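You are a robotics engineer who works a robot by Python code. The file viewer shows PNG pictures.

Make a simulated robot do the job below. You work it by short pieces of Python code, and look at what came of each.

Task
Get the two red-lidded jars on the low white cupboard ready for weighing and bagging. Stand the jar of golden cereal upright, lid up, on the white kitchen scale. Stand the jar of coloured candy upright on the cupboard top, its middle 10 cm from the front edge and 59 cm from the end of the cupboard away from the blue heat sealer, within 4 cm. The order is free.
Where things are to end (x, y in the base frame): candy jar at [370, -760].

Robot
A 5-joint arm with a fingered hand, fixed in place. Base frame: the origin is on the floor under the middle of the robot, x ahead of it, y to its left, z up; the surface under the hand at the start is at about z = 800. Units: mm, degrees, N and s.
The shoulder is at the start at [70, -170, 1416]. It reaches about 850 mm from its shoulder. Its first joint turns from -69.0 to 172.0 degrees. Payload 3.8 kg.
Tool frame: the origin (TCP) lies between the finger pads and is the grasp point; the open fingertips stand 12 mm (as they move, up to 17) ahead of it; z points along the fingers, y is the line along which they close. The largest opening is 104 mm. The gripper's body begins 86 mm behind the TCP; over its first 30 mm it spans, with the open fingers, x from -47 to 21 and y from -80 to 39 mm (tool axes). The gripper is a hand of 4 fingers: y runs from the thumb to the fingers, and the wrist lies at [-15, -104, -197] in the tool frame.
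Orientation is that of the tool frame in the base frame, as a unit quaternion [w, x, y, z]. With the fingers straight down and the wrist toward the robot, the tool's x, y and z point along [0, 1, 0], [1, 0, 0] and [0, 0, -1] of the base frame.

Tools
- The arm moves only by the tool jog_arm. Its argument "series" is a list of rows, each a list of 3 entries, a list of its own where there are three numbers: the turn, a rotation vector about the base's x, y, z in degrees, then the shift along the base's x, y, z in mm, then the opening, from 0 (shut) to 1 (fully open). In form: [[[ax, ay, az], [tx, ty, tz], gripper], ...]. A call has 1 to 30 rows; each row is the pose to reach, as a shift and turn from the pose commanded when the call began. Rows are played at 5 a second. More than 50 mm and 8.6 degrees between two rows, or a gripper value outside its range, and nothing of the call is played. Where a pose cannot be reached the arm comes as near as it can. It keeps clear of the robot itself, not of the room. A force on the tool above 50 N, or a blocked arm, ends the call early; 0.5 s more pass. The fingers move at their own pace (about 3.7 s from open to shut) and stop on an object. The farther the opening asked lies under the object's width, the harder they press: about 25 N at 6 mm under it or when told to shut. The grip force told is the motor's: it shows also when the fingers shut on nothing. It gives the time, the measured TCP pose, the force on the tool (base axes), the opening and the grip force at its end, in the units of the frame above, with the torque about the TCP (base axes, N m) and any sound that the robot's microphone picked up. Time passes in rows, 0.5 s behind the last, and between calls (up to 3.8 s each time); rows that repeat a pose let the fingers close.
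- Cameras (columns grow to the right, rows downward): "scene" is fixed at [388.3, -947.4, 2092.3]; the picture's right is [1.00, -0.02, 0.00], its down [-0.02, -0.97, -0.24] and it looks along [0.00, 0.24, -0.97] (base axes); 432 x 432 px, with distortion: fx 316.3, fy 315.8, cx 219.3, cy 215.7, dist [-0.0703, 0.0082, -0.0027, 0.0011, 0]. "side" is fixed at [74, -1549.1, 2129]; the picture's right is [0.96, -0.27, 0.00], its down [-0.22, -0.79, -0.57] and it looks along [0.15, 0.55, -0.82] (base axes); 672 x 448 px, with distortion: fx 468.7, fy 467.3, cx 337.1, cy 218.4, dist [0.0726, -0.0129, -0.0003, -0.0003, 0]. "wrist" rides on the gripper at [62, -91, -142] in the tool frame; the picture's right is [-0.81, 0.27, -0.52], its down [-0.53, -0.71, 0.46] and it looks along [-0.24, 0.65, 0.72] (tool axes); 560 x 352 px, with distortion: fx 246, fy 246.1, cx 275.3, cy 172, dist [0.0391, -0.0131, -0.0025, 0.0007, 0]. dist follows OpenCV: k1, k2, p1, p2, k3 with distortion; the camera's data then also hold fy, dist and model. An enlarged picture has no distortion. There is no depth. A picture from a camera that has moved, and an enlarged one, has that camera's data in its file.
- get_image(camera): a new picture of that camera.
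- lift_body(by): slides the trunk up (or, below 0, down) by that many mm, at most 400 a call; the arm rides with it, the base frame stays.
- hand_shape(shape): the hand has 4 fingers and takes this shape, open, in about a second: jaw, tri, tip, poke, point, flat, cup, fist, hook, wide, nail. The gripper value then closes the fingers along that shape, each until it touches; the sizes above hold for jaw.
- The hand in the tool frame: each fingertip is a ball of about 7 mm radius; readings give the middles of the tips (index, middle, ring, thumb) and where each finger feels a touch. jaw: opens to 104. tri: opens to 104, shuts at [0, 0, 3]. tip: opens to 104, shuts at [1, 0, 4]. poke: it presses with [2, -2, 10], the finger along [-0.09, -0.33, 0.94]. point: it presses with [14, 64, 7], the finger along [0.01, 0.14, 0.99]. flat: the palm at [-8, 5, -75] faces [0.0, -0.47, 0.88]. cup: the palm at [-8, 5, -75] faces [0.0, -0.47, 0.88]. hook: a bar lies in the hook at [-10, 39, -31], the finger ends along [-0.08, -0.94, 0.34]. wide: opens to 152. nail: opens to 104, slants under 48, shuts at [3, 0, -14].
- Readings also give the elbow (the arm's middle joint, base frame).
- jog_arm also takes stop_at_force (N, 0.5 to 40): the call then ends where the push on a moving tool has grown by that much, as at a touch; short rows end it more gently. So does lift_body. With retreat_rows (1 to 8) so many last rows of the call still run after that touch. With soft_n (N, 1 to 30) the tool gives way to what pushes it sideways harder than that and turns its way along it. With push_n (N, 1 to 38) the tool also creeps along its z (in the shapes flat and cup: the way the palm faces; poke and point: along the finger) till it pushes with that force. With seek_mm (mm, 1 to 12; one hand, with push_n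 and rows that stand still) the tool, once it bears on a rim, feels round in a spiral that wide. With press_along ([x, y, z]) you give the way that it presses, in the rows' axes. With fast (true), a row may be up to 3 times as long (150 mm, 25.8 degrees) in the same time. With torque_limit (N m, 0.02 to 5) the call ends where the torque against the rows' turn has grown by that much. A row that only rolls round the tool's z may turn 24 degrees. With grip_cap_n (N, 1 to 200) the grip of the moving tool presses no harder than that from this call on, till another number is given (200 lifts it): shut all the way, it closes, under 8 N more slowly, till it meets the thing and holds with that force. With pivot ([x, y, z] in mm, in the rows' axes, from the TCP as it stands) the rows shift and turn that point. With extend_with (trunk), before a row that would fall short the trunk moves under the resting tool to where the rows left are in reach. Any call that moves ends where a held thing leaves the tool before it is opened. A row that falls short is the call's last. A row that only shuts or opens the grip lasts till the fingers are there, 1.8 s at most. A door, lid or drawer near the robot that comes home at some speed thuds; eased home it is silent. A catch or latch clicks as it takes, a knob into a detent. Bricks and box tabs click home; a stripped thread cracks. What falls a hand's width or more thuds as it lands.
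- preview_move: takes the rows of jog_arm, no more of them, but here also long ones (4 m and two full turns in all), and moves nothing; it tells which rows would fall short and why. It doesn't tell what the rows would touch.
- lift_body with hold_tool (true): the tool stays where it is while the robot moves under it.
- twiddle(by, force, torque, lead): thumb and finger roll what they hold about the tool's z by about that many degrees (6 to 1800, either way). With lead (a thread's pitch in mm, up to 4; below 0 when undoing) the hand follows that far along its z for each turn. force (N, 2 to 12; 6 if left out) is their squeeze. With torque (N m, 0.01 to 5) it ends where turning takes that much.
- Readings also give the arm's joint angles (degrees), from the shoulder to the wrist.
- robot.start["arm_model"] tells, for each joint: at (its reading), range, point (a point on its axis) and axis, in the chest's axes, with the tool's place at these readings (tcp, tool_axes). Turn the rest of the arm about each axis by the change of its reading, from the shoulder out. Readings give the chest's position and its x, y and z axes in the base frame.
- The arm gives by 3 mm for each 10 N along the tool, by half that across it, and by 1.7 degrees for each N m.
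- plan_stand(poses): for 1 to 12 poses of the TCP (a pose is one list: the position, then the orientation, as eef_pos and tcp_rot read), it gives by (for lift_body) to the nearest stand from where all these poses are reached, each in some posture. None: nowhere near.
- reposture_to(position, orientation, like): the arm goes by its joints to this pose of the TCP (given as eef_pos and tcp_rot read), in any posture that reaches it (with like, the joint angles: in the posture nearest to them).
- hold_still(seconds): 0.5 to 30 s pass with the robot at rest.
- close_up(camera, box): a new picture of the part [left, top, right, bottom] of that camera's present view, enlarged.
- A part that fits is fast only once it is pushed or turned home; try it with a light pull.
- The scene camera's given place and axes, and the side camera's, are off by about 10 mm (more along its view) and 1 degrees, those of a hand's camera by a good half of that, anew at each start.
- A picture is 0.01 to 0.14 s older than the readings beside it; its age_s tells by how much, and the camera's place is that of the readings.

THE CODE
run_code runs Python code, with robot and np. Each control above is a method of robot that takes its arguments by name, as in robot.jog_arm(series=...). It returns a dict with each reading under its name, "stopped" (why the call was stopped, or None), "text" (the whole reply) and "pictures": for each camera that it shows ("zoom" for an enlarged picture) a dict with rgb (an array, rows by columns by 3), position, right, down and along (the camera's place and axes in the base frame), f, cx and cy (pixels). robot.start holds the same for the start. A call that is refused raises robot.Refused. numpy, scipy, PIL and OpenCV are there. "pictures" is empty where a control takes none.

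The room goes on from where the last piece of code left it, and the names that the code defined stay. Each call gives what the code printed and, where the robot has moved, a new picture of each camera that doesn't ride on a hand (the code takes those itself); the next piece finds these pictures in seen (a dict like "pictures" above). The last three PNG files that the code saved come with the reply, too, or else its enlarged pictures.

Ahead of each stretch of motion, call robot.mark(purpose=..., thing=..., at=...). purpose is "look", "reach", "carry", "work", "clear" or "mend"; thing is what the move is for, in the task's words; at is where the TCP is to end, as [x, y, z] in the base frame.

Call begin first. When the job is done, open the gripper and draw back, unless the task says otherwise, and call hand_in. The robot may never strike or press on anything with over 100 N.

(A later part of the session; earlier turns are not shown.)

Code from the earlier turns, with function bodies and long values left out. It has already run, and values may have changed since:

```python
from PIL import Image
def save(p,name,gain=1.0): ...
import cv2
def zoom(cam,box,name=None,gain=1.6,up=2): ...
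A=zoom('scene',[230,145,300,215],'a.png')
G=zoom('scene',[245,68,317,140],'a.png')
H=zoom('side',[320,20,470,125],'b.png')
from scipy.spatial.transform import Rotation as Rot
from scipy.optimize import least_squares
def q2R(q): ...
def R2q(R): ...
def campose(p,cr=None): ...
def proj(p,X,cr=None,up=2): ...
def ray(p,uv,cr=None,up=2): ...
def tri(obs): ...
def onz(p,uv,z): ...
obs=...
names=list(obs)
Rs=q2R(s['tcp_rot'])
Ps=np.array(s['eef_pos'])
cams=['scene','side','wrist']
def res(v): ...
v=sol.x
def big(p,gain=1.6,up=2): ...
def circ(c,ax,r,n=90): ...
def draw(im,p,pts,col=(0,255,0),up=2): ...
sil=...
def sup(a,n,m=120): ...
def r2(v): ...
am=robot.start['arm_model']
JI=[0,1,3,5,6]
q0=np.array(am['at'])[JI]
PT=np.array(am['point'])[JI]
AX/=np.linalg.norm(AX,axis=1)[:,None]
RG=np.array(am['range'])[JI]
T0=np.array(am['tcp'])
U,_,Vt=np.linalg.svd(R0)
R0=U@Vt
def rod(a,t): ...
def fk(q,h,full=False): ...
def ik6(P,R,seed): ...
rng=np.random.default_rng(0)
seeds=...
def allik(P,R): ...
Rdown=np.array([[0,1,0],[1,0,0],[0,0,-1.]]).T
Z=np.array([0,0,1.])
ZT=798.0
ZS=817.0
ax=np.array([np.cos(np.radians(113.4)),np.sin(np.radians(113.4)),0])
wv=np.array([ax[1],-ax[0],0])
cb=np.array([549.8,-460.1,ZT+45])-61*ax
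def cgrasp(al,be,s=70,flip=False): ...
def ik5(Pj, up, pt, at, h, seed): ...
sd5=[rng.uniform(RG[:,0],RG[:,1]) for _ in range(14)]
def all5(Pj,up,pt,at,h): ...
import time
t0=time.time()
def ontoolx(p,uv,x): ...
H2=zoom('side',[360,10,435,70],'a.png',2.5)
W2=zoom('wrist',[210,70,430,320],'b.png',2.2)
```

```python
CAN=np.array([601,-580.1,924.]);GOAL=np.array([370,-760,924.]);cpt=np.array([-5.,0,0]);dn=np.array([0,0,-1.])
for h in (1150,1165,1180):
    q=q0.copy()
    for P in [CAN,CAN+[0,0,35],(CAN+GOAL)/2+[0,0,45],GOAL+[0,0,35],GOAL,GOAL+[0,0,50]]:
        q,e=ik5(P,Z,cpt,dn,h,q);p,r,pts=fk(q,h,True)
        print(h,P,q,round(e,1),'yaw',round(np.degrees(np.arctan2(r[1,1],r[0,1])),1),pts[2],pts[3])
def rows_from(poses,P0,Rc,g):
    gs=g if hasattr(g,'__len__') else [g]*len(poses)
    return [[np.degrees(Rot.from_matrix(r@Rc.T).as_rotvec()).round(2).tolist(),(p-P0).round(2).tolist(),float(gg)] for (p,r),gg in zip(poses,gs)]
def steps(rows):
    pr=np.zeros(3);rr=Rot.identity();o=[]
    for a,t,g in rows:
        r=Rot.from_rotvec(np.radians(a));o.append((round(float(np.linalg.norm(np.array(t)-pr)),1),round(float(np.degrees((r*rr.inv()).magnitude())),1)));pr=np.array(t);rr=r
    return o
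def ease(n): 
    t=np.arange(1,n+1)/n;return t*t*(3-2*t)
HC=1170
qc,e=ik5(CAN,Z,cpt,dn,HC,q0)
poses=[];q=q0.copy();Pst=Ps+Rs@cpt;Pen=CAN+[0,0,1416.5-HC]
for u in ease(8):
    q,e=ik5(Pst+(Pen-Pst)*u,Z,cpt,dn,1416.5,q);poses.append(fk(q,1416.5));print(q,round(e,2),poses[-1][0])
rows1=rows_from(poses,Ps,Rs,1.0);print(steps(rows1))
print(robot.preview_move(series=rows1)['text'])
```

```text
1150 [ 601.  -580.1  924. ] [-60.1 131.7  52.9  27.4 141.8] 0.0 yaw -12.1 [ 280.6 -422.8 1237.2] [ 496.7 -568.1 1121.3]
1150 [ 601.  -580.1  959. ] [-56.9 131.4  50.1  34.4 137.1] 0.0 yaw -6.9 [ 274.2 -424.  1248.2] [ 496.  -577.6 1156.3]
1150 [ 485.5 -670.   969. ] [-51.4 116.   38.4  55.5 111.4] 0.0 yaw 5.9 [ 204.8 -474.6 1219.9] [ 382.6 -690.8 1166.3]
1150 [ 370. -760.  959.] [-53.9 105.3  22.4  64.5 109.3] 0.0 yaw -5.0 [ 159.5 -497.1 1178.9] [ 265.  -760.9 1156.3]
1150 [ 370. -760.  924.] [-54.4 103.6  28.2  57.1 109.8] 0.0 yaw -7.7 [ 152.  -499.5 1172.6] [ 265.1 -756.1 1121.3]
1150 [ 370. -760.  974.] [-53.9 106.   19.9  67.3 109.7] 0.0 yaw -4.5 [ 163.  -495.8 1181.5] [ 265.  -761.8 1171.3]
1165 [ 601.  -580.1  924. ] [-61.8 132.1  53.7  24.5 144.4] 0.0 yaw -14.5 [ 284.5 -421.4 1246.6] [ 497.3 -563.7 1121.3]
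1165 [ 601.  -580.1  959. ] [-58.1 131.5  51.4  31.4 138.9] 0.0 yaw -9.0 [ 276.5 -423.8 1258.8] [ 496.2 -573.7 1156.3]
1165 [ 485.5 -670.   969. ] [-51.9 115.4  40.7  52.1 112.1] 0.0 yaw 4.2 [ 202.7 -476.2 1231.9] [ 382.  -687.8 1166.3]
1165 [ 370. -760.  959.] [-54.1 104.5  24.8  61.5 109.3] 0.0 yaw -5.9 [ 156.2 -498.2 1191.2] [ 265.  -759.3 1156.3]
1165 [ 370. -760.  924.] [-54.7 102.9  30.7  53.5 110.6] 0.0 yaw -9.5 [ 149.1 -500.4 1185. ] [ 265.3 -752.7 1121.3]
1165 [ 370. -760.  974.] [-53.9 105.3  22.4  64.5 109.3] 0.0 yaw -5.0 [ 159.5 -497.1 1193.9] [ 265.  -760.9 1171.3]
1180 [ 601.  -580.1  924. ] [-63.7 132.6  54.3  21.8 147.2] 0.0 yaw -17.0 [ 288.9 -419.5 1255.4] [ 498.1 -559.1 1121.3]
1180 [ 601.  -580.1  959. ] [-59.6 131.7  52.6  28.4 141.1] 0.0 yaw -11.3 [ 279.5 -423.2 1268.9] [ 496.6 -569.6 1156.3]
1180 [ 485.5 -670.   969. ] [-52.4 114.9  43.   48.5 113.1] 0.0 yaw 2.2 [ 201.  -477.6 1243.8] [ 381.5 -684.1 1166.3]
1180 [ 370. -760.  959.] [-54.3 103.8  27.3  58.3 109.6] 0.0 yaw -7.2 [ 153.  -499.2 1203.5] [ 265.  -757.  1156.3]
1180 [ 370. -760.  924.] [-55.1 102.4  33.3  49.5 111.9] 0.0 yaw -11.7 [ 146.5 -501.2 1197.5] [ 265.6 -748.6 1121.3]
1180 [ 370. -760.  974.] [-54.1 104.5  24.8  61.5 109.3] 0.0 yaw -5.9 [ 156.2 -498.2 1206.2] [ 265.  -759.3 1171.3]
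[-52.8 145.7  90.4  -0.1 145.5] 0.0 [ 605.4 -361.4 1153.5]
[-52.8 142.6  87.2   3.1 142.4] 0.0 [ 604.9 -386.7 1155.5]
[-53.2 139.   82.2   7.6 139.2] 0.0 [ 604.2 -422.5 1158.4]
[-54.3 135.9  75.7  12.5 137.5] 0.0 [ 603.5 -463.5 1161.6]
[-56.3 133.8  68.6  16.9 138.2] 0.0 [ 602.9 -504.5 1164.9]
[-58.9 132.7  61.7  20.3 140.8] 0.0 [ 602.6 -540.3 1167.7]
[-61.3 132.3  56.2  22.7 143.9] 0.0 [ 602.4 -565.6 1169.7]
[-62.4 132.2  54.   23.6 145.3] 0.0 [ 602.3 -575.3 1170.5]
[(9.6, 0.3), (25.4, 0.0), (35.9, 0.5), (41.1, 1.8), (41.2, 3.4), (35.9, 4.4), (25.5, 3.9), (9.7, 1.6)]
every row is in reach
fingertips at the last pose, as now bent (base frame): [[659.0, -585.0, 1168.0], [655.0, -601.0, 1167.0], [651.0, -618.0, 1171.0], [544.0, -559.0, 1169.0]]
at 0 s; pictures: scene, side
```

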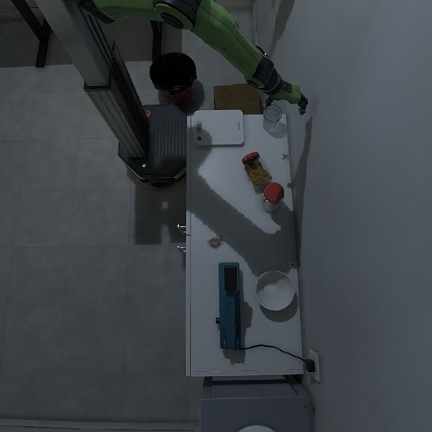

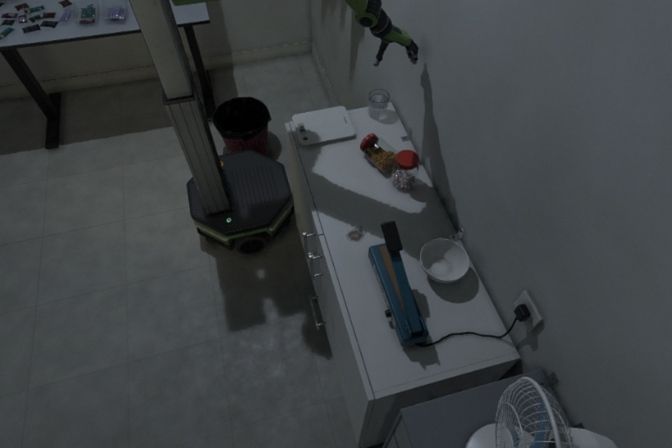

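```python
def state(r):
    global Pm,Rm,qm,hm,last
    last=r;Pm=np.array(r['eef_pos']);Rm=q2R(r['tcp_rot']);qm=np.array(r['joint angles'])[JI];hm=r['chest position'][2]
    p,rr=fk(qm,hm)
    print(r['text']);print('stopped',r['stopped'],'| fk err',p-Pm,np.degrees(Rot.from_matrix(rr@Rm.T).as_rotvec()));print()
robot.mark(purpose='reach',thing='jar of coloured candy',at=[602,-575,924])
r=robot.jog_arm(series=rows1);state(r)
Pc,Rc=poses[-1]
if r['stopped'] is None and np.linalg.norm(Pm-Pc)<6:
    r=robot.lift_body(by=-205);state(r);Pc=Pc+[0,0,-205]
A1=zoom('scene',[240,145,312,217],'a.png',2.0)
B1=zoom('side',[352,112,460,184],'b.png',2.0)
C1=zoom('wrist',[140,120,380,290],'c.png',2.0)
```

```text
clock: 2.2
eef_pos: [601.3, -576.0, 1169.7]
tcp_rot: [-0.001, 0.795, 0.607, 0.0]
contact_force: [0.1, -0.8, -0.5]
wrist_torque: [-0.03, -0.02, -0.01]
finger_gap: 103.9
gripper_force: 0.2
shape: jaw
fingertips: [[5.5, 57.5, 2.8], [-11.5, 58.9, 3.5], [-27.9, 58.7, -0.4], [0.0, -58.7, 1.8]]
joint angles: [-62.3, 132.1, 0.0, 54.1, 0.0, 23.6, 145.1]
elbow: [285.3, -420.5, 1496.0]
joints allow a turn about the tool's z of: [0.0, 0.0]
trunk travel left (down, up): [-869.0, 71.0]
chest position: [-0.0, -0.2, 1416.5]
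chest axes: [[1.0, 0.0, -0.0001], [0.0, 1.0, 0.0002], [0.0001, -0.0002, 1.0]]
stopped None | fk err [0.3 0.4 0.8] [-0.1 -0.1 -0. ]

clock: 5.2
eef_pos: [601.0, -576.2, 965.6]
tcp_rot: [-0.001, 0.795, 0.607, 0.0]
contact_force: [0.2, 0.0, -1.4]
wrist_torque: [0.02, 0.01, 0.02]
finger_gap: 103.9
gripper_force: 0.1
shape: jaw
fingertips: [[5.5, 57.5, 2.8], [-11.5, 58.9, 3.5], [-27.9, 58.7, -0.4], [0.0, -58.7, 1.8]]
joint angles: [-62.3, 132.1, 0.0, 54.2, 0.0, 23.4, 145.0]
elbow: [286.3, -422.2, 1294.2]
trunk travel left (down, up): [-664.0, 276.0]
chest position: [0.2, 0.0, 1212.0]
chest axes: [[1.0, 0.0, 0.0], [0.0, 1.0, 0.0], [0.0, 0.0, 1.0]]
stopped None | fk err [0.7 0.5 0.1] [-0.2 -0.1  0. ]

5.94 times; it has an f, cx and cy of its own {'position': array([ 388.3, -947.4, 2092.3]), 'right': array([ 1., -0.,  0.]), 'down': array([-0. , -1. , -0.2]), 'along': array([ 0. ,  0.2, -1. ]), 'f': 1880.3, 'cx': -123.3, 'cy': 423.6, 'age_s': 0.03} (432, 432, 3)
6.22 times; it has an f, cx and cy of its own {'position': array([   74. , -1549.1,  2129. ]), 'right': array([ 1. , -0.3,  0. ]), 'down': array([-0.2, -0.8, -0.6]), 'along': array([ 0.2,  0.5, -0.8]), 'f': 2916.3, 'cx': -90.7, 'cy': 661.5, 'age_s': 0.03} (448, 672, 3)
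2.07 times; it has an f, cx and cy of its own {'position': array([ 531.5, -493.3, 1107.8]), 'right': array([ 0.1, -0.9,  0.5]), 'down': array([-0.8, -0.3, -0.5]), 'along': array([ 0.6, -0.4, -0.7]), 'f': 508.8, 'cx': 311.1, 'cy': 107.0, 'age_s': 0.029} (350, 560, 3)
at 5 s; pictures: scene, side, a.png, b.png, c.png
```

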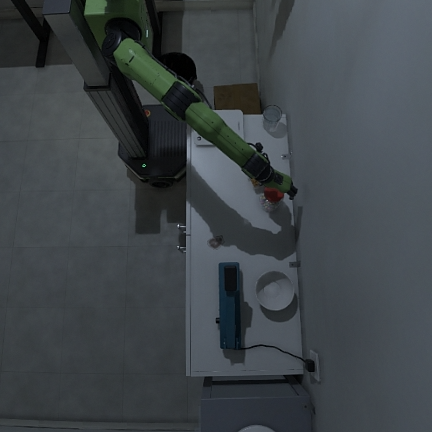

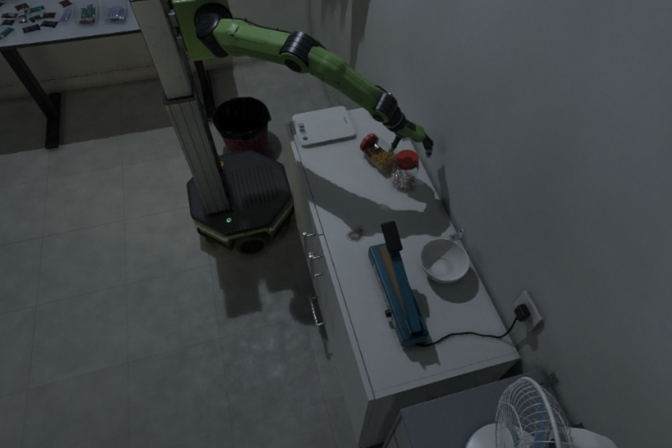

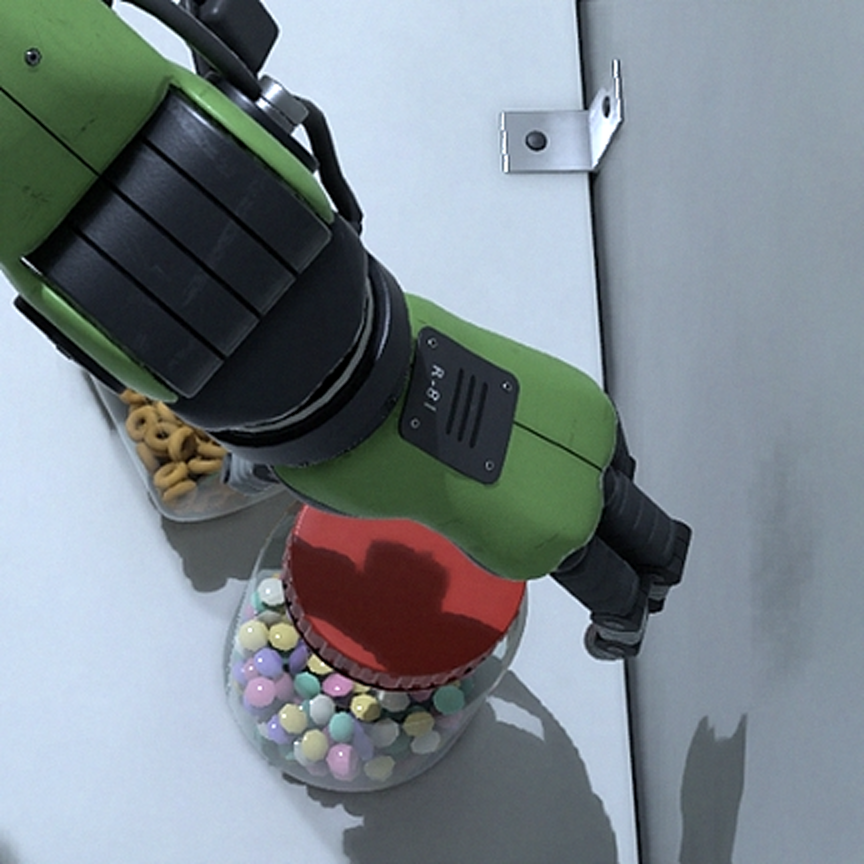

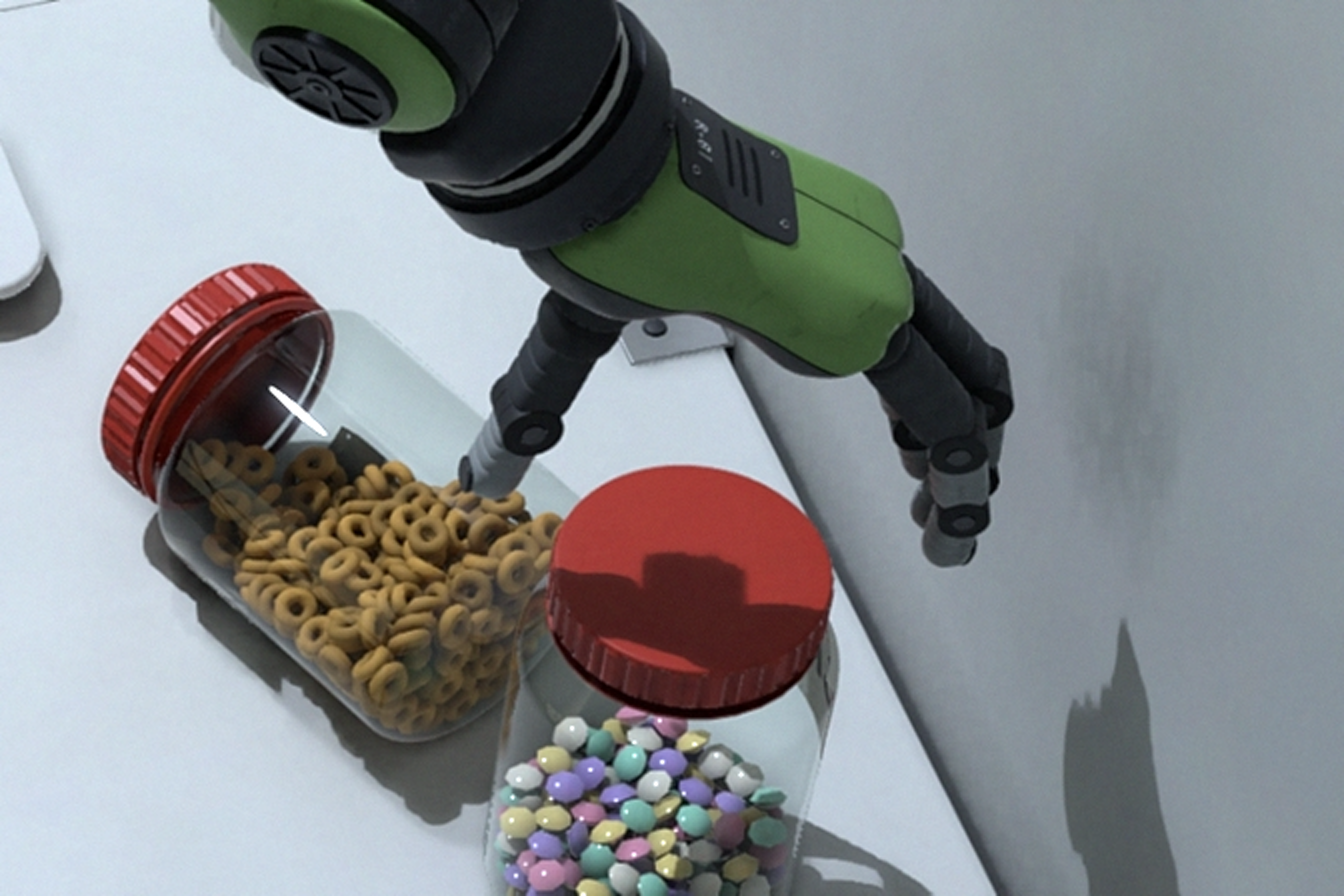

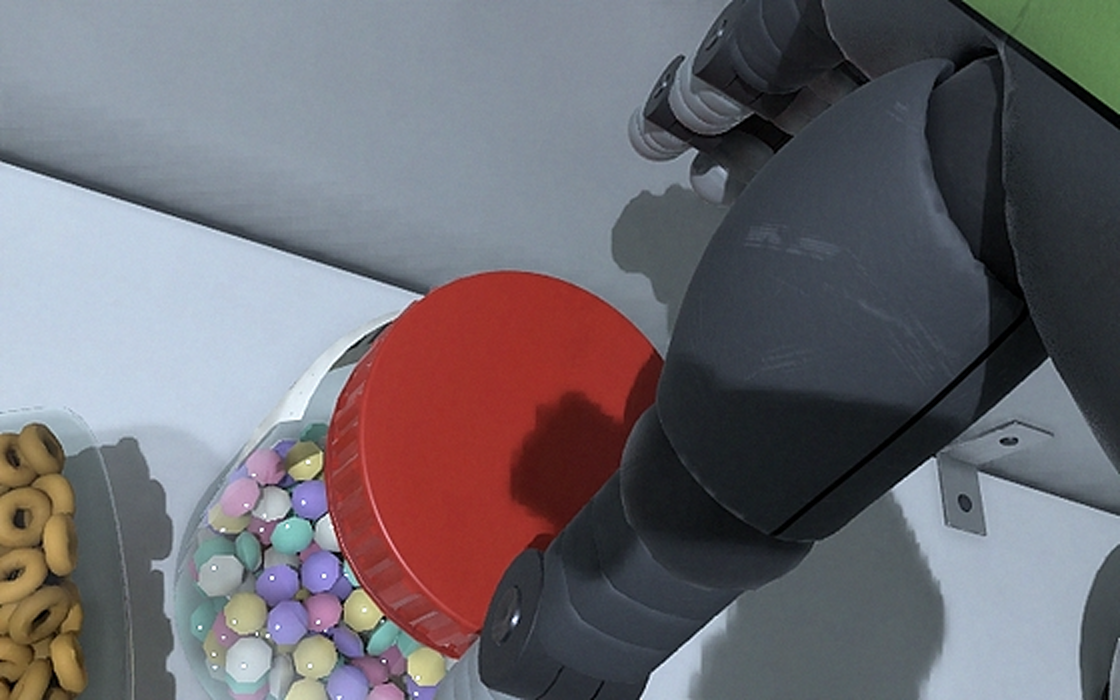

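```python
A1['cam']='scene';B1['cam']='side';C1['cam']='wrist';H2['cam']='side';W2['cam']='wrist'
C2=zoom('wrist',[0,130,330,340],'b.png',1.6);C2['cam']='wrist'
im=big(C1,2.0)
for z,rr in ((928.6,38),(912,38.5),(805,45),(895,45)): draw(im,C1,circ([601,-580.1,z],[0,0,1],rr),(0,255,255))
tp=Pm+np.array(last['fingertips'])@Rm.T
for t in tp: cv2.circle(im,tuple(np.round(proj(C1,t)).astype(int)),4,(0,255,0),-1)
Image.fromarray(im).save('c.png')
im=big(B1,2.0)
for t in tp: cv2.circle(im,tuple(np.round(proj(B1,t)).astype(int)),4,(0,255,0),-1)
Image.fromarray(im).save('a.png')
XB=dict(zip(names,v[20:].reshape(-1,3)))
print(proj(C1,XB['screw3']),proj(C2,XB['screw1']),proj(C2,XB['screw2']))
print((tri([(A1,(490,465)),(B1,(785,223))])-Pm)@Rm)
```

```text
1.68 times; it has an f, cx and cy of its own {'position': array([ 531.5, -493.3, 1107.8]), 'right': array([ 0.1, -0.9,  0.5]), 'down': array([-0.8, -0.3, -0.5]), 'along': array([ 0.6, -0.4, -0.7]), 'f': 414.3, 'cx': 460.6, 'cy': 70.2, 'age_s': 0.029} (350, 560, 3)
[965.8 509.1] [108.6  63.2] [129.4 -39.2]
[ -22.8    2.4 -114.6]
at 5 s; pictures: b.png, c.png, a.png
```

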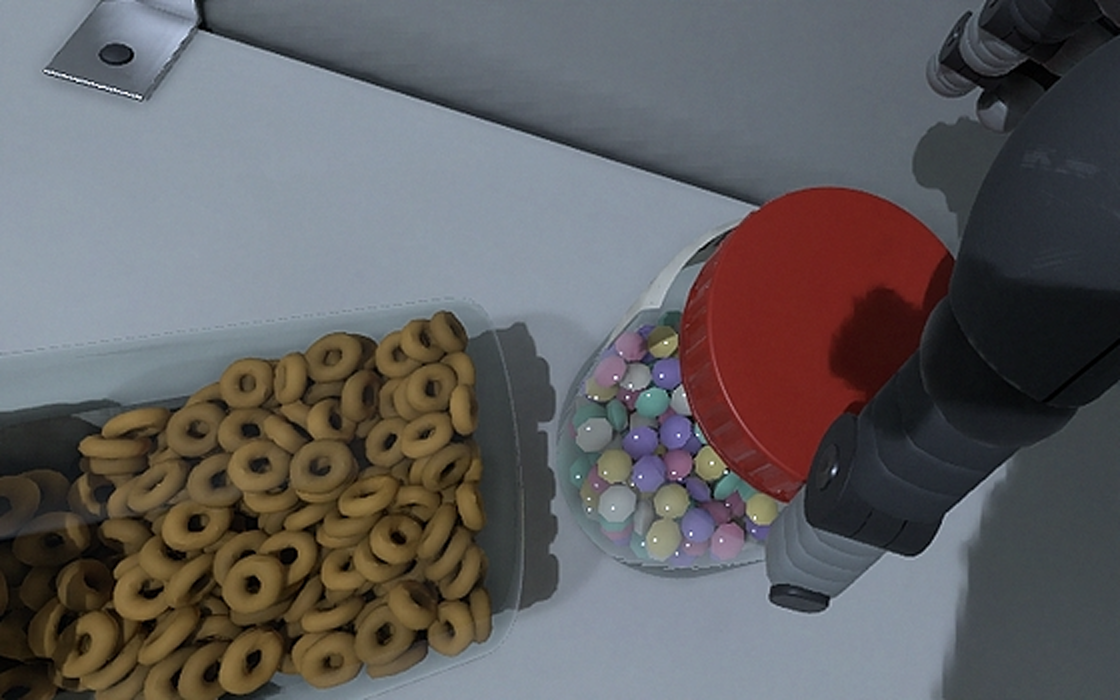

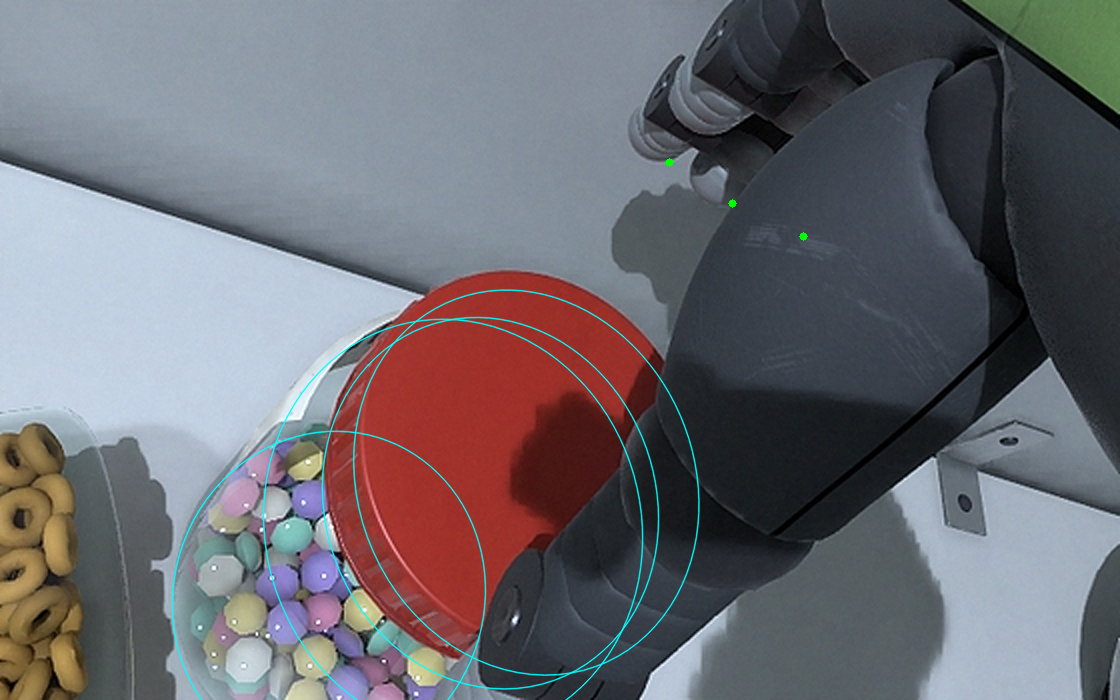

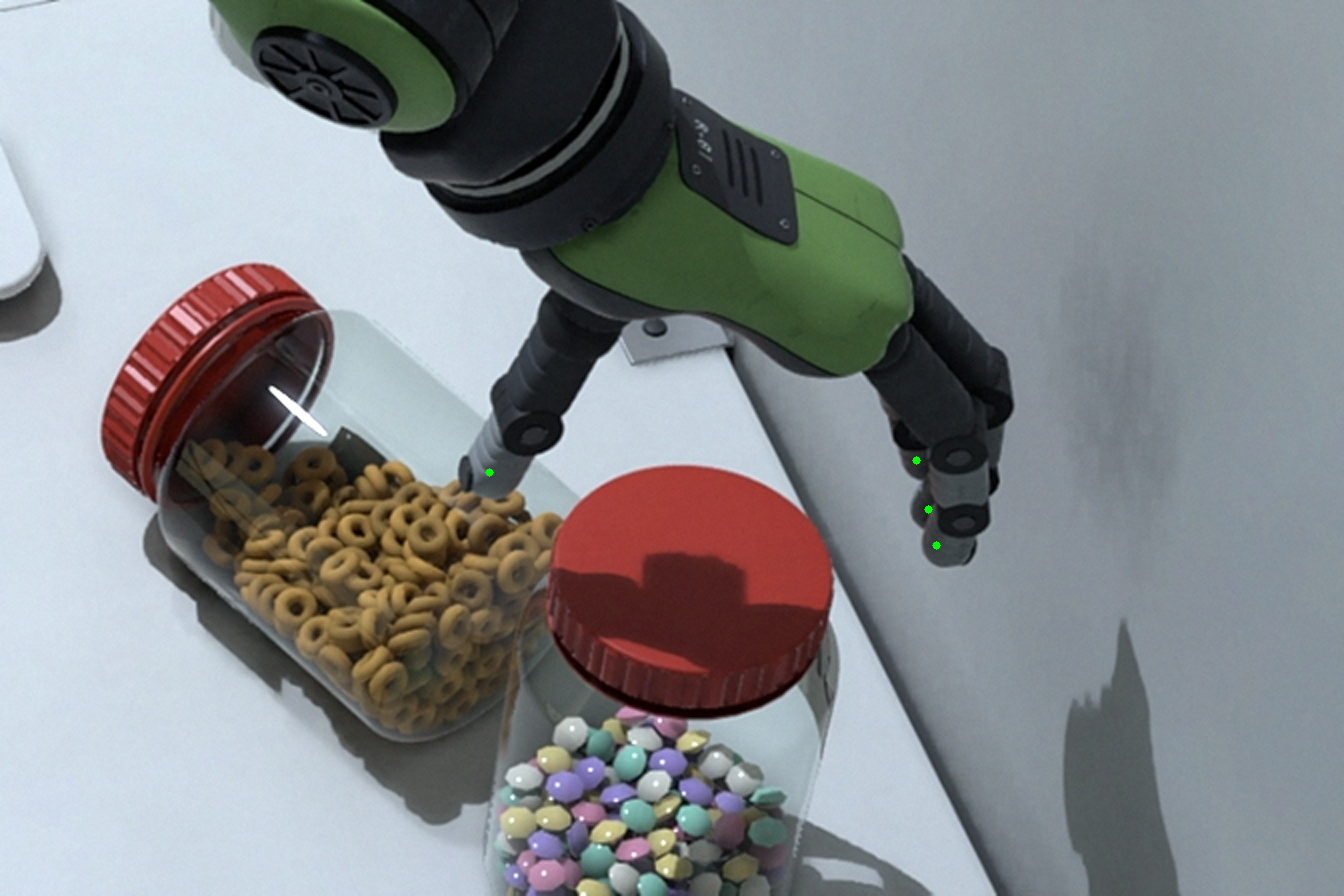

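```python
obs['screw1'].append((C2,(116,54)));obs['br1'].append((C2,(43,71)));obs['br2'].append((C2,(143,98)));obs['screw3'].append((C1,(964,503)))
tipobs=[(C1,(657,135),tp[0],5),(C1,(716,178),tp[1],5),(C2,(803,565),tp[3],9),(B1,(494,474),tp[3],5),(B1,(944,543),tp[2],5),(B1,(920,458),tp[0],5),(B1,(932,508),tp[1],5),(A1,(606,638),tp[2],5)]
rim=[(C1,u) for u in [(510,271),(570,282),(620,311),(660,354),(445,284),(395,328),(371,380),(363,440),(375,510),(405,572),(445,615)]]+[(B1,u) for u in [(690,465),(832,575),(552,560),(700,673)]]+[(A,u) for u in [(424,578),(666,582),(545,461),(548,696)]]
plate=[(G,(545,292),Ps,Rs),(H,(719,107),Ps,Rs),(A1,(490,465),Pm.copy(),Rm.copy()),(B1,(785,223),Pm.copy(),Rm.copy())]
def res2(w):
    v=w[:-4];rl=w[-4];pl=w[-3:]
    cr={c:v[6*i:6*i+6] for i,c in enumerate(cams)};X=dict(zip(names,v[20:].reshape(-1,3)))
    r=list(res(v))
    for p,uv,T,sg in tipobs: r+=list((proj(p,T,cr)-uv)/sg)
    for p,uv in rim:
        o,d=ray(p,uv,cr);x=o+d*(X['clid'][2]-o[2])/d[2];r.append((np.linalg.norm(x-X['clid'])-rl)/0.5)
    for p,uv,P_,R_ in plate: r+=list((proj(p,P_+R_@pl,cr)-uv)/2)
    return np.array(r)
sol=least_squares(res2,np.r_[v,38,-23,1,-115]);v=sol.x[:-4];corr={c:v[6*i:6*i+6] for i,c in enumerate(cams)}
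XB=dict(zip(names,v[20:].reshape(-1,3)))
print(corr,v[18:20],sol.cost,sol.x[-4:])
for n in ('clid','backc','frontc','farb','farf','spot','screw1'): print(n,XB[n])
print('lid in tool',(XB['clid']-Pm)@Rm)
sil2=sil+[(C2,1,[(10,352),(220,324),(430,298)]),(C2,-1,[(375,697),(430,673),(490,648)])]
ZT=v[18]
def r3(vv):
    global sil
    return r2(np.r_[vv,2.0])
sil=sil2
so=least_squares(r3,[0,113,45]);print(so.x,so.fun)
so2=least_squares(r2,[0,113,45,2.2]);print(so2.x,so2.fun)
```

```text
{'scene': array([-0.1, -7.1,  2.7, -0.9, -0.3,  0.3]), 'side': array([ 1.1, -6.1, -0.6, -0.3,  0.1, -0.1]), 'wrist': array([ 1. ,  8.6, -1.7,  0.1,  0.6, -0. ])} [802.6 822.1] 23.419368452746017 [  38.1  -24.3    0.8 -115.8]
clid [ 598.1 -582.4  932.5]
backc [ 696.1 -174.   802.6]
frontc [ 267.6 -172.2  802.8]
farb [  693.4 -1272.1   802.6]
farf [  263.7 -1269.9   802.7]
spot [ 377.9 -195.6  822. ]
screw1 [ 677.3 -382.6  804.2]
lid in tool [-6.8 -1.1 33.1]
[ -4.2 113.6  44.4] [ 0.9 -0.5 -0.3  0.1  0.4  1.2 -0.8 -1.5 -1.5  0.6 -0.1  0.3  0.2 -0.   0.1 -1.  -1.4 -1.3  0.   0.8  1.6]
[ -4.1 113.4  43.8   2.2] [ 0.6 -0.6 -0.3  0.3  0.4  1.1 -0.1 -0.6 -0.5  1.2  0.4  0.7 -0.1 -0.5 -0.5 -0.8 -1.3 -1.4 -0.6  0.2  1. ]
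at 5 s; pictures: none, as the robot has not moved
```

```python
robot.mark(purpose='reach',thing='jar of coloured candy',at=[601,-576,925])
r=robot.lift_body(by=-40.5);state(r);Pc=Pc+[0,0,-40.5]
if r['stopped'] is None and np.linalg.norm(r['contact_force'])<4:
    r=robot.jog_arm(series=[[[0,0,0],[0,0,0],0.0]],grip_cap_n=20);state(r)
B1=zoom('side',[352,118,460,190],'b.png',2.2)
C1=zoom('wrist',[140,100,380,270],'c.png',2.0)
```

```text
clock: 6.3
eef_pos: [601.1, -574.8, 924.9]
tcp_rot: [0.0, 0.794, 0.607, 0.0]
contact_force: [-0.2, 0.3, -0.4]
wrist_torque: [0.02, -0.03, 0.03]
finger_gap: 103.9
gripper_force: 0.0
shape: jaw
fingertips: [[5.5, 57.5, 2.8], [-11.5, 58.9, 3.5], [-27.9, 58.7, -0.4], [0.0, -58.7, 1.8]]
joint angles: [-62.2, 132.0, 0.0, 54.3, 0.0, 23.4, 145.0]
elbow: [284.3, -423.7, 1251.6]
trunk travel left (down, up): [-623.0, 317.0]
chest position: [0.6, -0.3, 1171.6]
chest axes: [[1.0, 0.0, 0.0001], [0.0, 1.0, 0.0001], [-0.0001, -0.0001, 1.0]]
stopped None | fk err [ 0.1 -0.9  0.4] [ 0.  -0.1 -0.1]

clock: 8.4
eef_pos: [601.7, -576.6, 924.4]
tcp_rot: [0.001, 0.795, 0.607, 0.0]
contact_force: [0.6, 0.4, -0.6]
mean force: [-0.19, 0.01, -0.16]
wrist_torque: [0.0, -0.02, 0.02]
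finger_gap: 67.7
gripper_force: 20.0
shape: jaw
fingertips: [[6.0, 38.9, 3.5], [-10.7, 41.0, 3.6], [-27.8, 36.7, 0.2], [0.9, -42.9, 3.6]]
touch: [[5.2, 34.9, 4.0], [-10.0, 36.0, 4.4], [-23.8, 31.9, -0.7], [-0.3, -38.1, 2.1]]
joint angles: [-62.4, 132.1, 0.0, 54.2, 0.0, 23.4, 145.0]
elbow: [284.3, -423.7, 1251.6]
joints allow a turn about the tool's z of: [0.0, 0.0]
trunk travel left (down, up): [-623.0, 317.0]
chest position: [0.8, -0.4, 1171.6]
chest axes: [[1.0, 0.0, -0.0001], [0.0, 1.0, 0.0002], [0.0001, -0.0002, 1.0]]
stopped None | fk err [-0.4  0.9 -0.1] [-0.   0.1  0. ]

6.22 times; it has an f, cx and cy of its own {'position': array([   74. , -1549.1,  2129. ]), 'right': array([ 1. , -0.3,  0. ]), 'down': array([-0.2, -0.8, -0.6]), 'along': array([ 0.2,  0.5, -0.8]), 'f': 2916.3, 'cx': -90.7, 'cy': 624.4, 'age_s': 0.041} (448, 672, 3)
2.07 times; it has an f, cx and cy of its own {'position': array([ 531.5, -492.8, 1066.8]), 'right': array([ 0.1, -0.9,  0.5]), 'down': array([-0.8, -0.3, -0.5]), 'along': array([ 0.6, -0.4, -0.7]), 'f': 508.5, 'cx': 311.1, 'cy': 147.9, 'age_s': 0.04} (350, 560, 3)
at 8 s; pictures: scene, side, b.png, c.png
```

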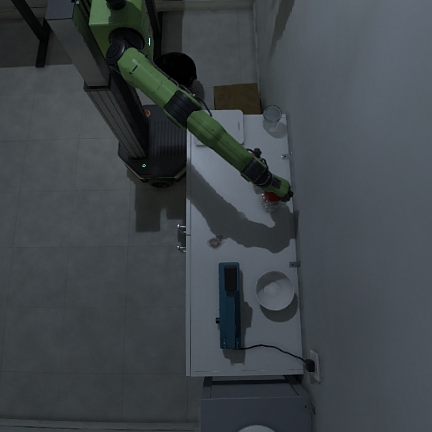

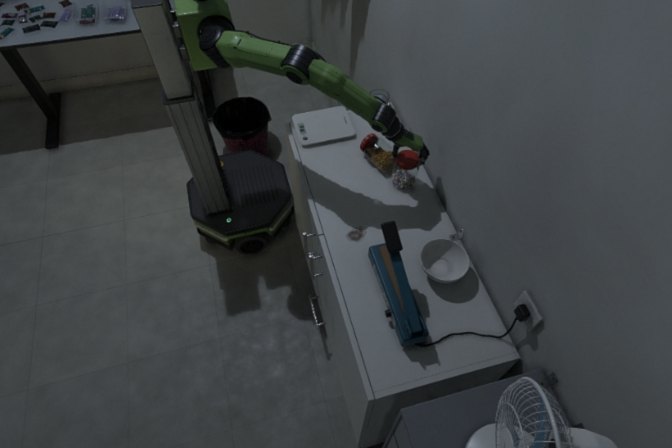

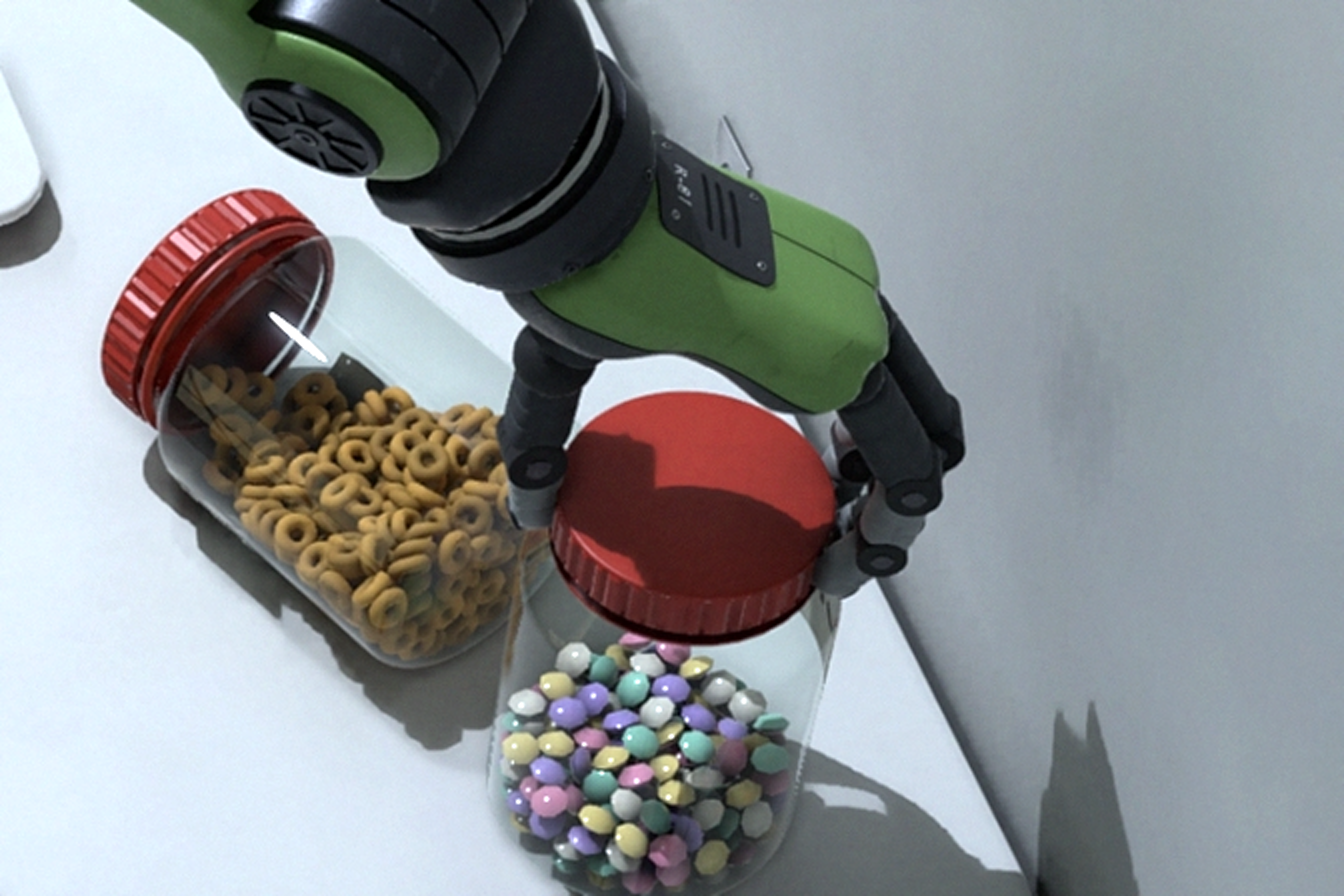

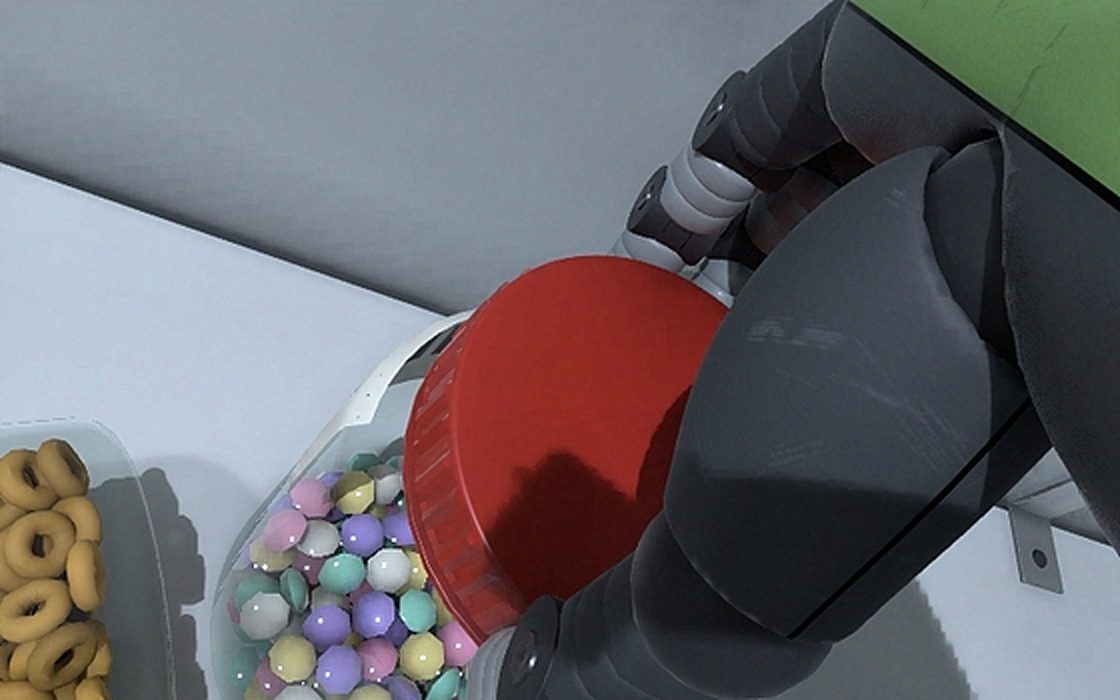

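```python
def follow(Pts,pt,at,h,q,up=Z):
    out=[];qs=[]
    for P in Pts:
        q,e=ik5(np.asarray(P,float),up,pt,at,h,q);assert e<0.5,(P,q,e)
        out.append(fk(q,h));qs.append(q)
    return out,qs
def go(poses,g,**kw):
    global Pc,Rc
    rows=rows_from(poses,Pc,Rc,g)
    r=robot.jog_arm(series=rows,**kw);state(r)
    if r['stopped'] is None: Pc,Rc=poses[-1]
    else: Pc,Rc=Pm.copy(),Rm.copy()
    print('cmd',Pc,'meas-cmd',Pm-Pc,np.degrees(Rot.from_matrix(Rm@Rc.T).as_rotvec()))
    return r
HC=1171.0
P0=Pc+Rc@cpt;print(P0)
poses,qs=follow([P0+[0,0,7],P0+[-1,-1,20],P0+[-4,-4,30]],cpt,dn,HC,qm)
print(steps(rows_from(poses,Pc,Rc,0)))
robot.mark(purpose='carry',thing='jar of coloured candy',at=[371,-755,925])
r=go(poses,0.0)
B1=zoom('side',[345,115,465,195],'b.png',2.2)
```

```text
[ 601.  -580.1  925. ]
[(7.0, 1.2), (13.1, 2.2), (10.9, 1.8)]
clock: 9.6
eef_pos: [597.7, -580.5, 953.7]
tcp_rot: [-0.001, 0.767, 0.641, 0.0]
contact_force: [-0.2, 0.1, -1.7]
wrist_torque: [-0.01, 0.02, 0.03]
finger_gap: 67.7
gripper_force: 19.6
shape: jaw
fingertips: [[6.0, 38.9, 3.5], [-12.1, 41.1, 3.4], [-27.8, 36.7, 0.2], [0.9, -42.9, 3.6]]
touch: [[5.5, 35.6, 4.7], [-10.0, 36.0, 4.5], [-25.2, 32.2, -0.1], [-0.8, -38.9, 3.0]]
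joint angles: [-58.7, 130.7, 0.0, 52.2, 0.0, 29.8, 139.2]
elbow: [275.6, -427.0, 1261.8]
joints allow a turn about the tool's z of: [0.0, 0.0]
trunk travel left (down, up): [-623.0, 317.0]
chest position: [1.4, -0.5, 1171.0]
chest axes: [[1.0, 0.0, -0.0005], [0.0, 1.0, 0.0004], [0.0005, -0.0004, 1.0]]
stopped None | fk err [-1.   0.6  0.9] [-0.  -0.1  0. ]

cmd [ 597.9 -579.2  955. ] meas-cmd [-0.2 -1.3 -1.3] [0.1 0.1 0. ]
5.60 times; it has an f, cx and cy of its own {'position': array([   74. , -1549.1,  2129. ]), 'right': array([ 1. , -0.3,  0. ]), 'down': array([-0.2, -0.8, -0.6]), 'along': array([ 0.2,  0.5, -0.8]), 'f': 2627.0, 'cx': -42.7, 'cy': 578.9, 'age_s': 0.026} (448, 672, 3)
at 10 s; pictures: scene, side, b.png
```

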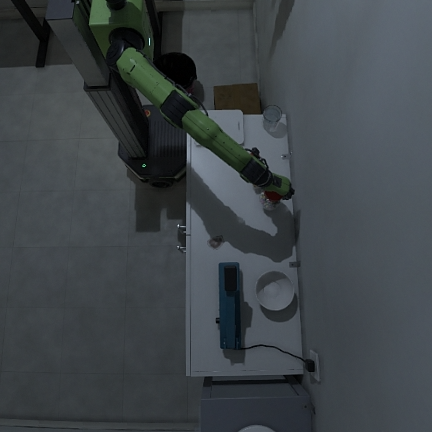

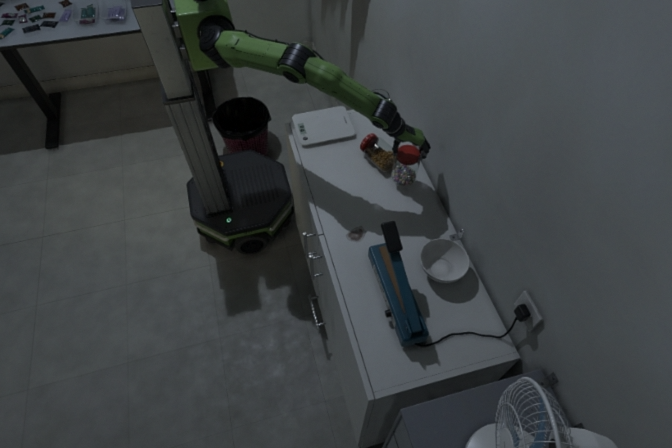

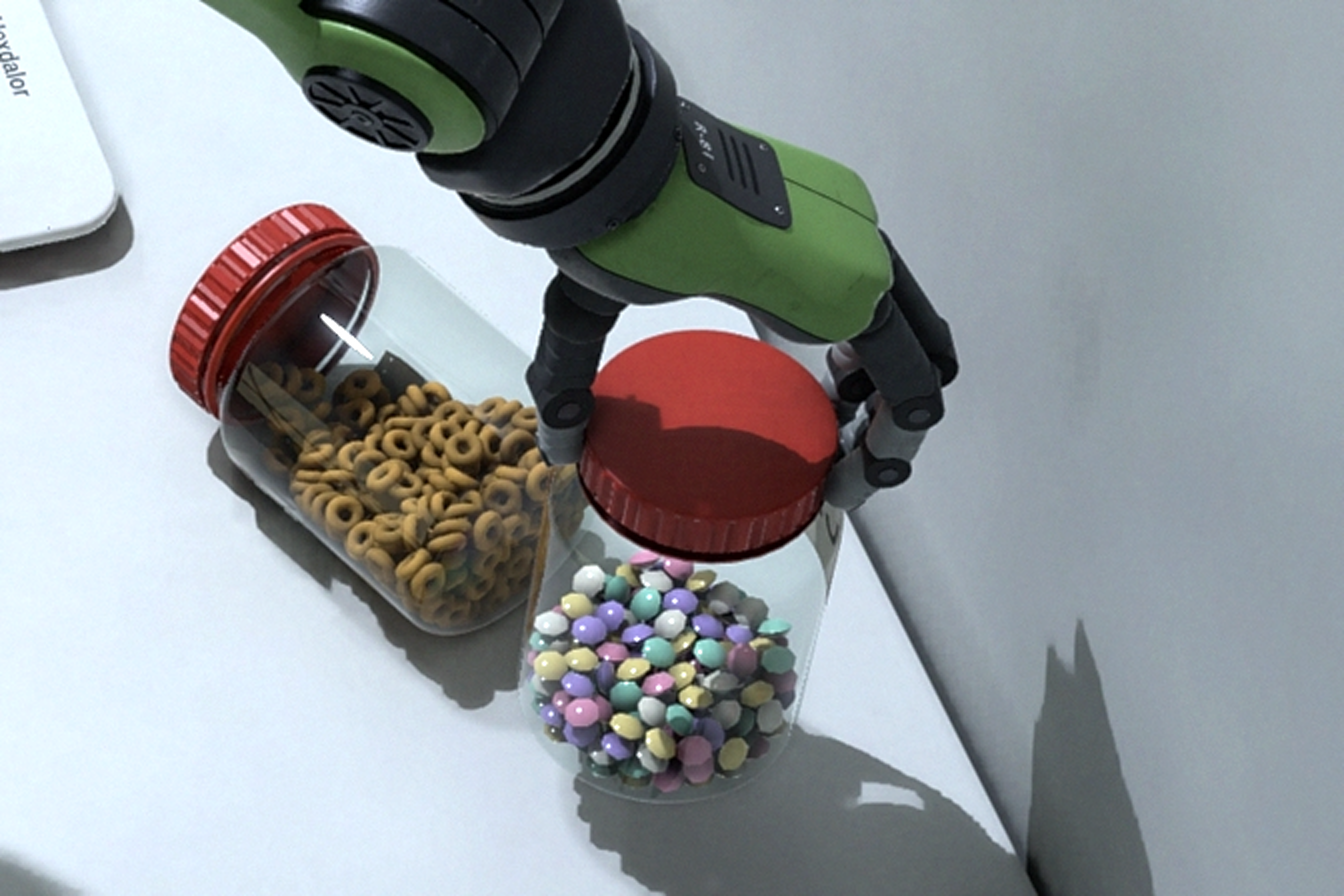

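```python
def bez(ctrl,us):
    out=[]
    for u in us:
        c=np.array(ctrl,float)
        while len(c)>1: c=c[:-1]*(1-u)+c[1:]*u
        out.append(c[0])
    return np.array(out)
def arcpts(ctrl,n):
    d=bez(ctrl,np.linspace(0,1,400));s=np.r_[0,np.cumsum(np.linalg.norm(np.diff(d,axis=0),axis=1))]
    return np.array([np.interp(ease(n)*s[-1],s,d[:,k]) for k in range(d.shape[1])]).T
P0=Pc+Rc@cpt;Pg=np.array([370,-759.5,925.])
pts=arcpts([P0,P0+[-60,-47,8],Pg+[25,20,50],Pg+[0,0,9]],12)
poses,qs=follow(pts,cpt,dn,HC,qm)
rows=rows_from(poses,Pc,Rc,0);print(steps(rows));print(pts);print(np.array(qs))
pv=robot.preview_move(series=rows)['text'];print(pv)
if pv.startswith('every row'):
    r=go(poses,0.0)
    if r['stopped'] is None:
        poses,qs=follow([Pg+[0,0,z] for z in (5,2,0,-1)],cpt,dn,HC,qm)
        r=go(poses,0.0,stop_at_force=4)
B1=zoom('side',[300,160,435,250],'b.png',2.2)
A1=zoom('scene',[178,200,258,280],'a.png',2.0)
```

```text
[(5.8, 0.6), (16.1, 1.7), (24.3, 2.7), (30.4, 3.2), (34.5, 2.9), (36.4, 1.8), (36.3, 0.1), (34.2, 1.6), (30.0, 2.8), (23.9, 3.3), (15.8, 2.7), (5.7, 1.1)]
[[ 592.5 -587.6  955.6]
 [ 580.  -597.4  957.1]
 [ 561.  -612.1  959.1]
 [ 537.1 -630.5  961. ]
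 [ 510.  -651.4  962.5]
 [ 481.2 -673.6  963. ]
 [ 452.4 -695.7  962.1]
 [ 425.4 -716.6  959.3]
 [ 401.8 -734.7  954.1]
 [ 383.7 -748.7  946.6]
 [ 373.1 -757.   938.2]
 [ 370.  -759.5  934. ]]
[[-58.3 130.1  52.2  30.3 138.1]
 [-57.  128.   52.1  31.9 134.5]
 [-55.3 124.9  51.2  35.  129.1]
 [-53.8 121.3  49.2  39.4 123. ]
 [-52.7 117.8  45.9  44.7 117.1]
 [-52.3 114.5  41.9  49.9 112.4]
 [-52.4 111.5  37.7  54.1 109.3]
 [-52.8 108.9  34.   56.7 107.9]
 [-53.3 106.6  31.3  57.6 107.9]
 [-53.9 104.7  29.9  57.1 108.7]
 [-54.4 103.5  29.8  55.5 109.7]
 [-54.5 103.1  30.   54.6 110.1]]
every row is in reach
fingertips at the last pose, as now bent (base frame): [[409.0, -755.0, 930.0], [409.0, -773.0, 930.0], [401.0, -788.0, 934.0], [328.0, -748.0, 931.0]]
clock: 12.9
eef_pos: [368.6, -755.1, 933.6]
tcp_rot: [-0.001, 0.759, 0.652, 0.001]
contact_force: [-0.8, 0.0, -2.4]
wrist_torque: [0.02, 0.0, 0.02]
finger_gap: 68.0
gripper_force: 19.9
shape: jaw
fingertips: [[6.0, 38.9, 3.5], [-11.3, 40.8, 3.4], [-27.8, 36.7, 0.2], [0.1, -42.8, 2.3]]
touch: [[4.7, 35.1, 4.4], [-10.3, 35.0, 3.5], [-25.4, 32.0, -0.4], [-1.0, -39.5, 2.8]]
joint angles: [-54.5, 102.9, 0.0, 30.0, 0.0, 54.9, 110.0]
elbow: [149.2, -499.9, 1189.1]
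joints allow a turn about the tool's z of: [0.0, 0.0]
trunk travel left (down, up): [-623.0, 317.0]
chest position: [1.1, -0.8, 1171.0]
chest axes: [[1.0, 0.0, -0.0002], [0.0, 1.0, 0.0007], [0.0002, -0.0007, 1.0]]
stopped None | fk err [ 0.3  0.9 -0.5] [0.1 0.  0.1]

cmd [ 370.8 -754.6  934. ] meas-cmd [-2.2 -0.5 -0.4] [ 0.2 -0.   0. ]
clock: 14.2
eef_pos: [370.1, -754.8, 924.8]
tcp_rot: [-0.002, 0.766, 0.643, 0.002]
contact_force: [-1.5, -0.6, 0.8]
wrist_torque: [0.0, 0.01, -0.03]
finger_gap: 66.2
gripper_force: 20.3
shape: jaw
fingertips: [[6.0, 38.9, 3.5], [-11.3, 40.8, 3.4], [-27.4, 36.4, 0.1], [0.1, -42.8, 2.3]]
touch: [[5.1, 34.2, 3.9], [-9.9, 35.6, 4.0], [-23.6, 31.4, -0.1], [-0.4, -39.5, 3.2]]
joint angles: [-54.7, 102.6, 0.0, 31.7, 0.0, 52.3, 110.8]
elbow: [148.0, -501.4, 1191.2]
joints allow a turn about the tool's z of: [0.0, 0.0]
trunk travel left (down, up): [-623.0, 317.0]
chest position: [0.9, -0.4, 1171.0]
chest axes: [[1.0, -0.0001, 0.0], [0.0001, 1.0, 0.0003], [0.0, -0.0003, 1.0]]
stopped None | fk err [ 0.2  0.6 -0.7] [-0.2 -0.  -0. ]

cmd [ 370.9 -754.6  924. ] meas-cmd [-0.8 -0.2  0.8] [ 0.3 -0.   0.1]
4.97 times; it has an f, cx and cy of its own {'position': array([   74. , -1549.1,  2129. ]), 'right': array([ 1. , -0.3,  0. ]), 'down': array([-0.2, -0.8, -0.6]), 'along': array([ 0.2,  0.5, -0.8]), 'f': 2327.2, 'cx': 185.7, 'cy': 290.5, 'age_s': 0.016} (448, 672, 3)
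5.36 times; it has an f, cx and cy of its own {'position': array([ 388.3, -947.4, 2092.3]), 'right': array([ 1., -0.,  0.]), 'down': array([-0. , -1. , -0.2]), 'along': array([ 0. ,  0.2, -1. ]), 'f': 1695.8, 'cx': 223.2, 'cy': 84.2, 'age_s': 0.015} (432, 432, 3)
at 14 s; pictures: scene, side, b.png, a.png
```

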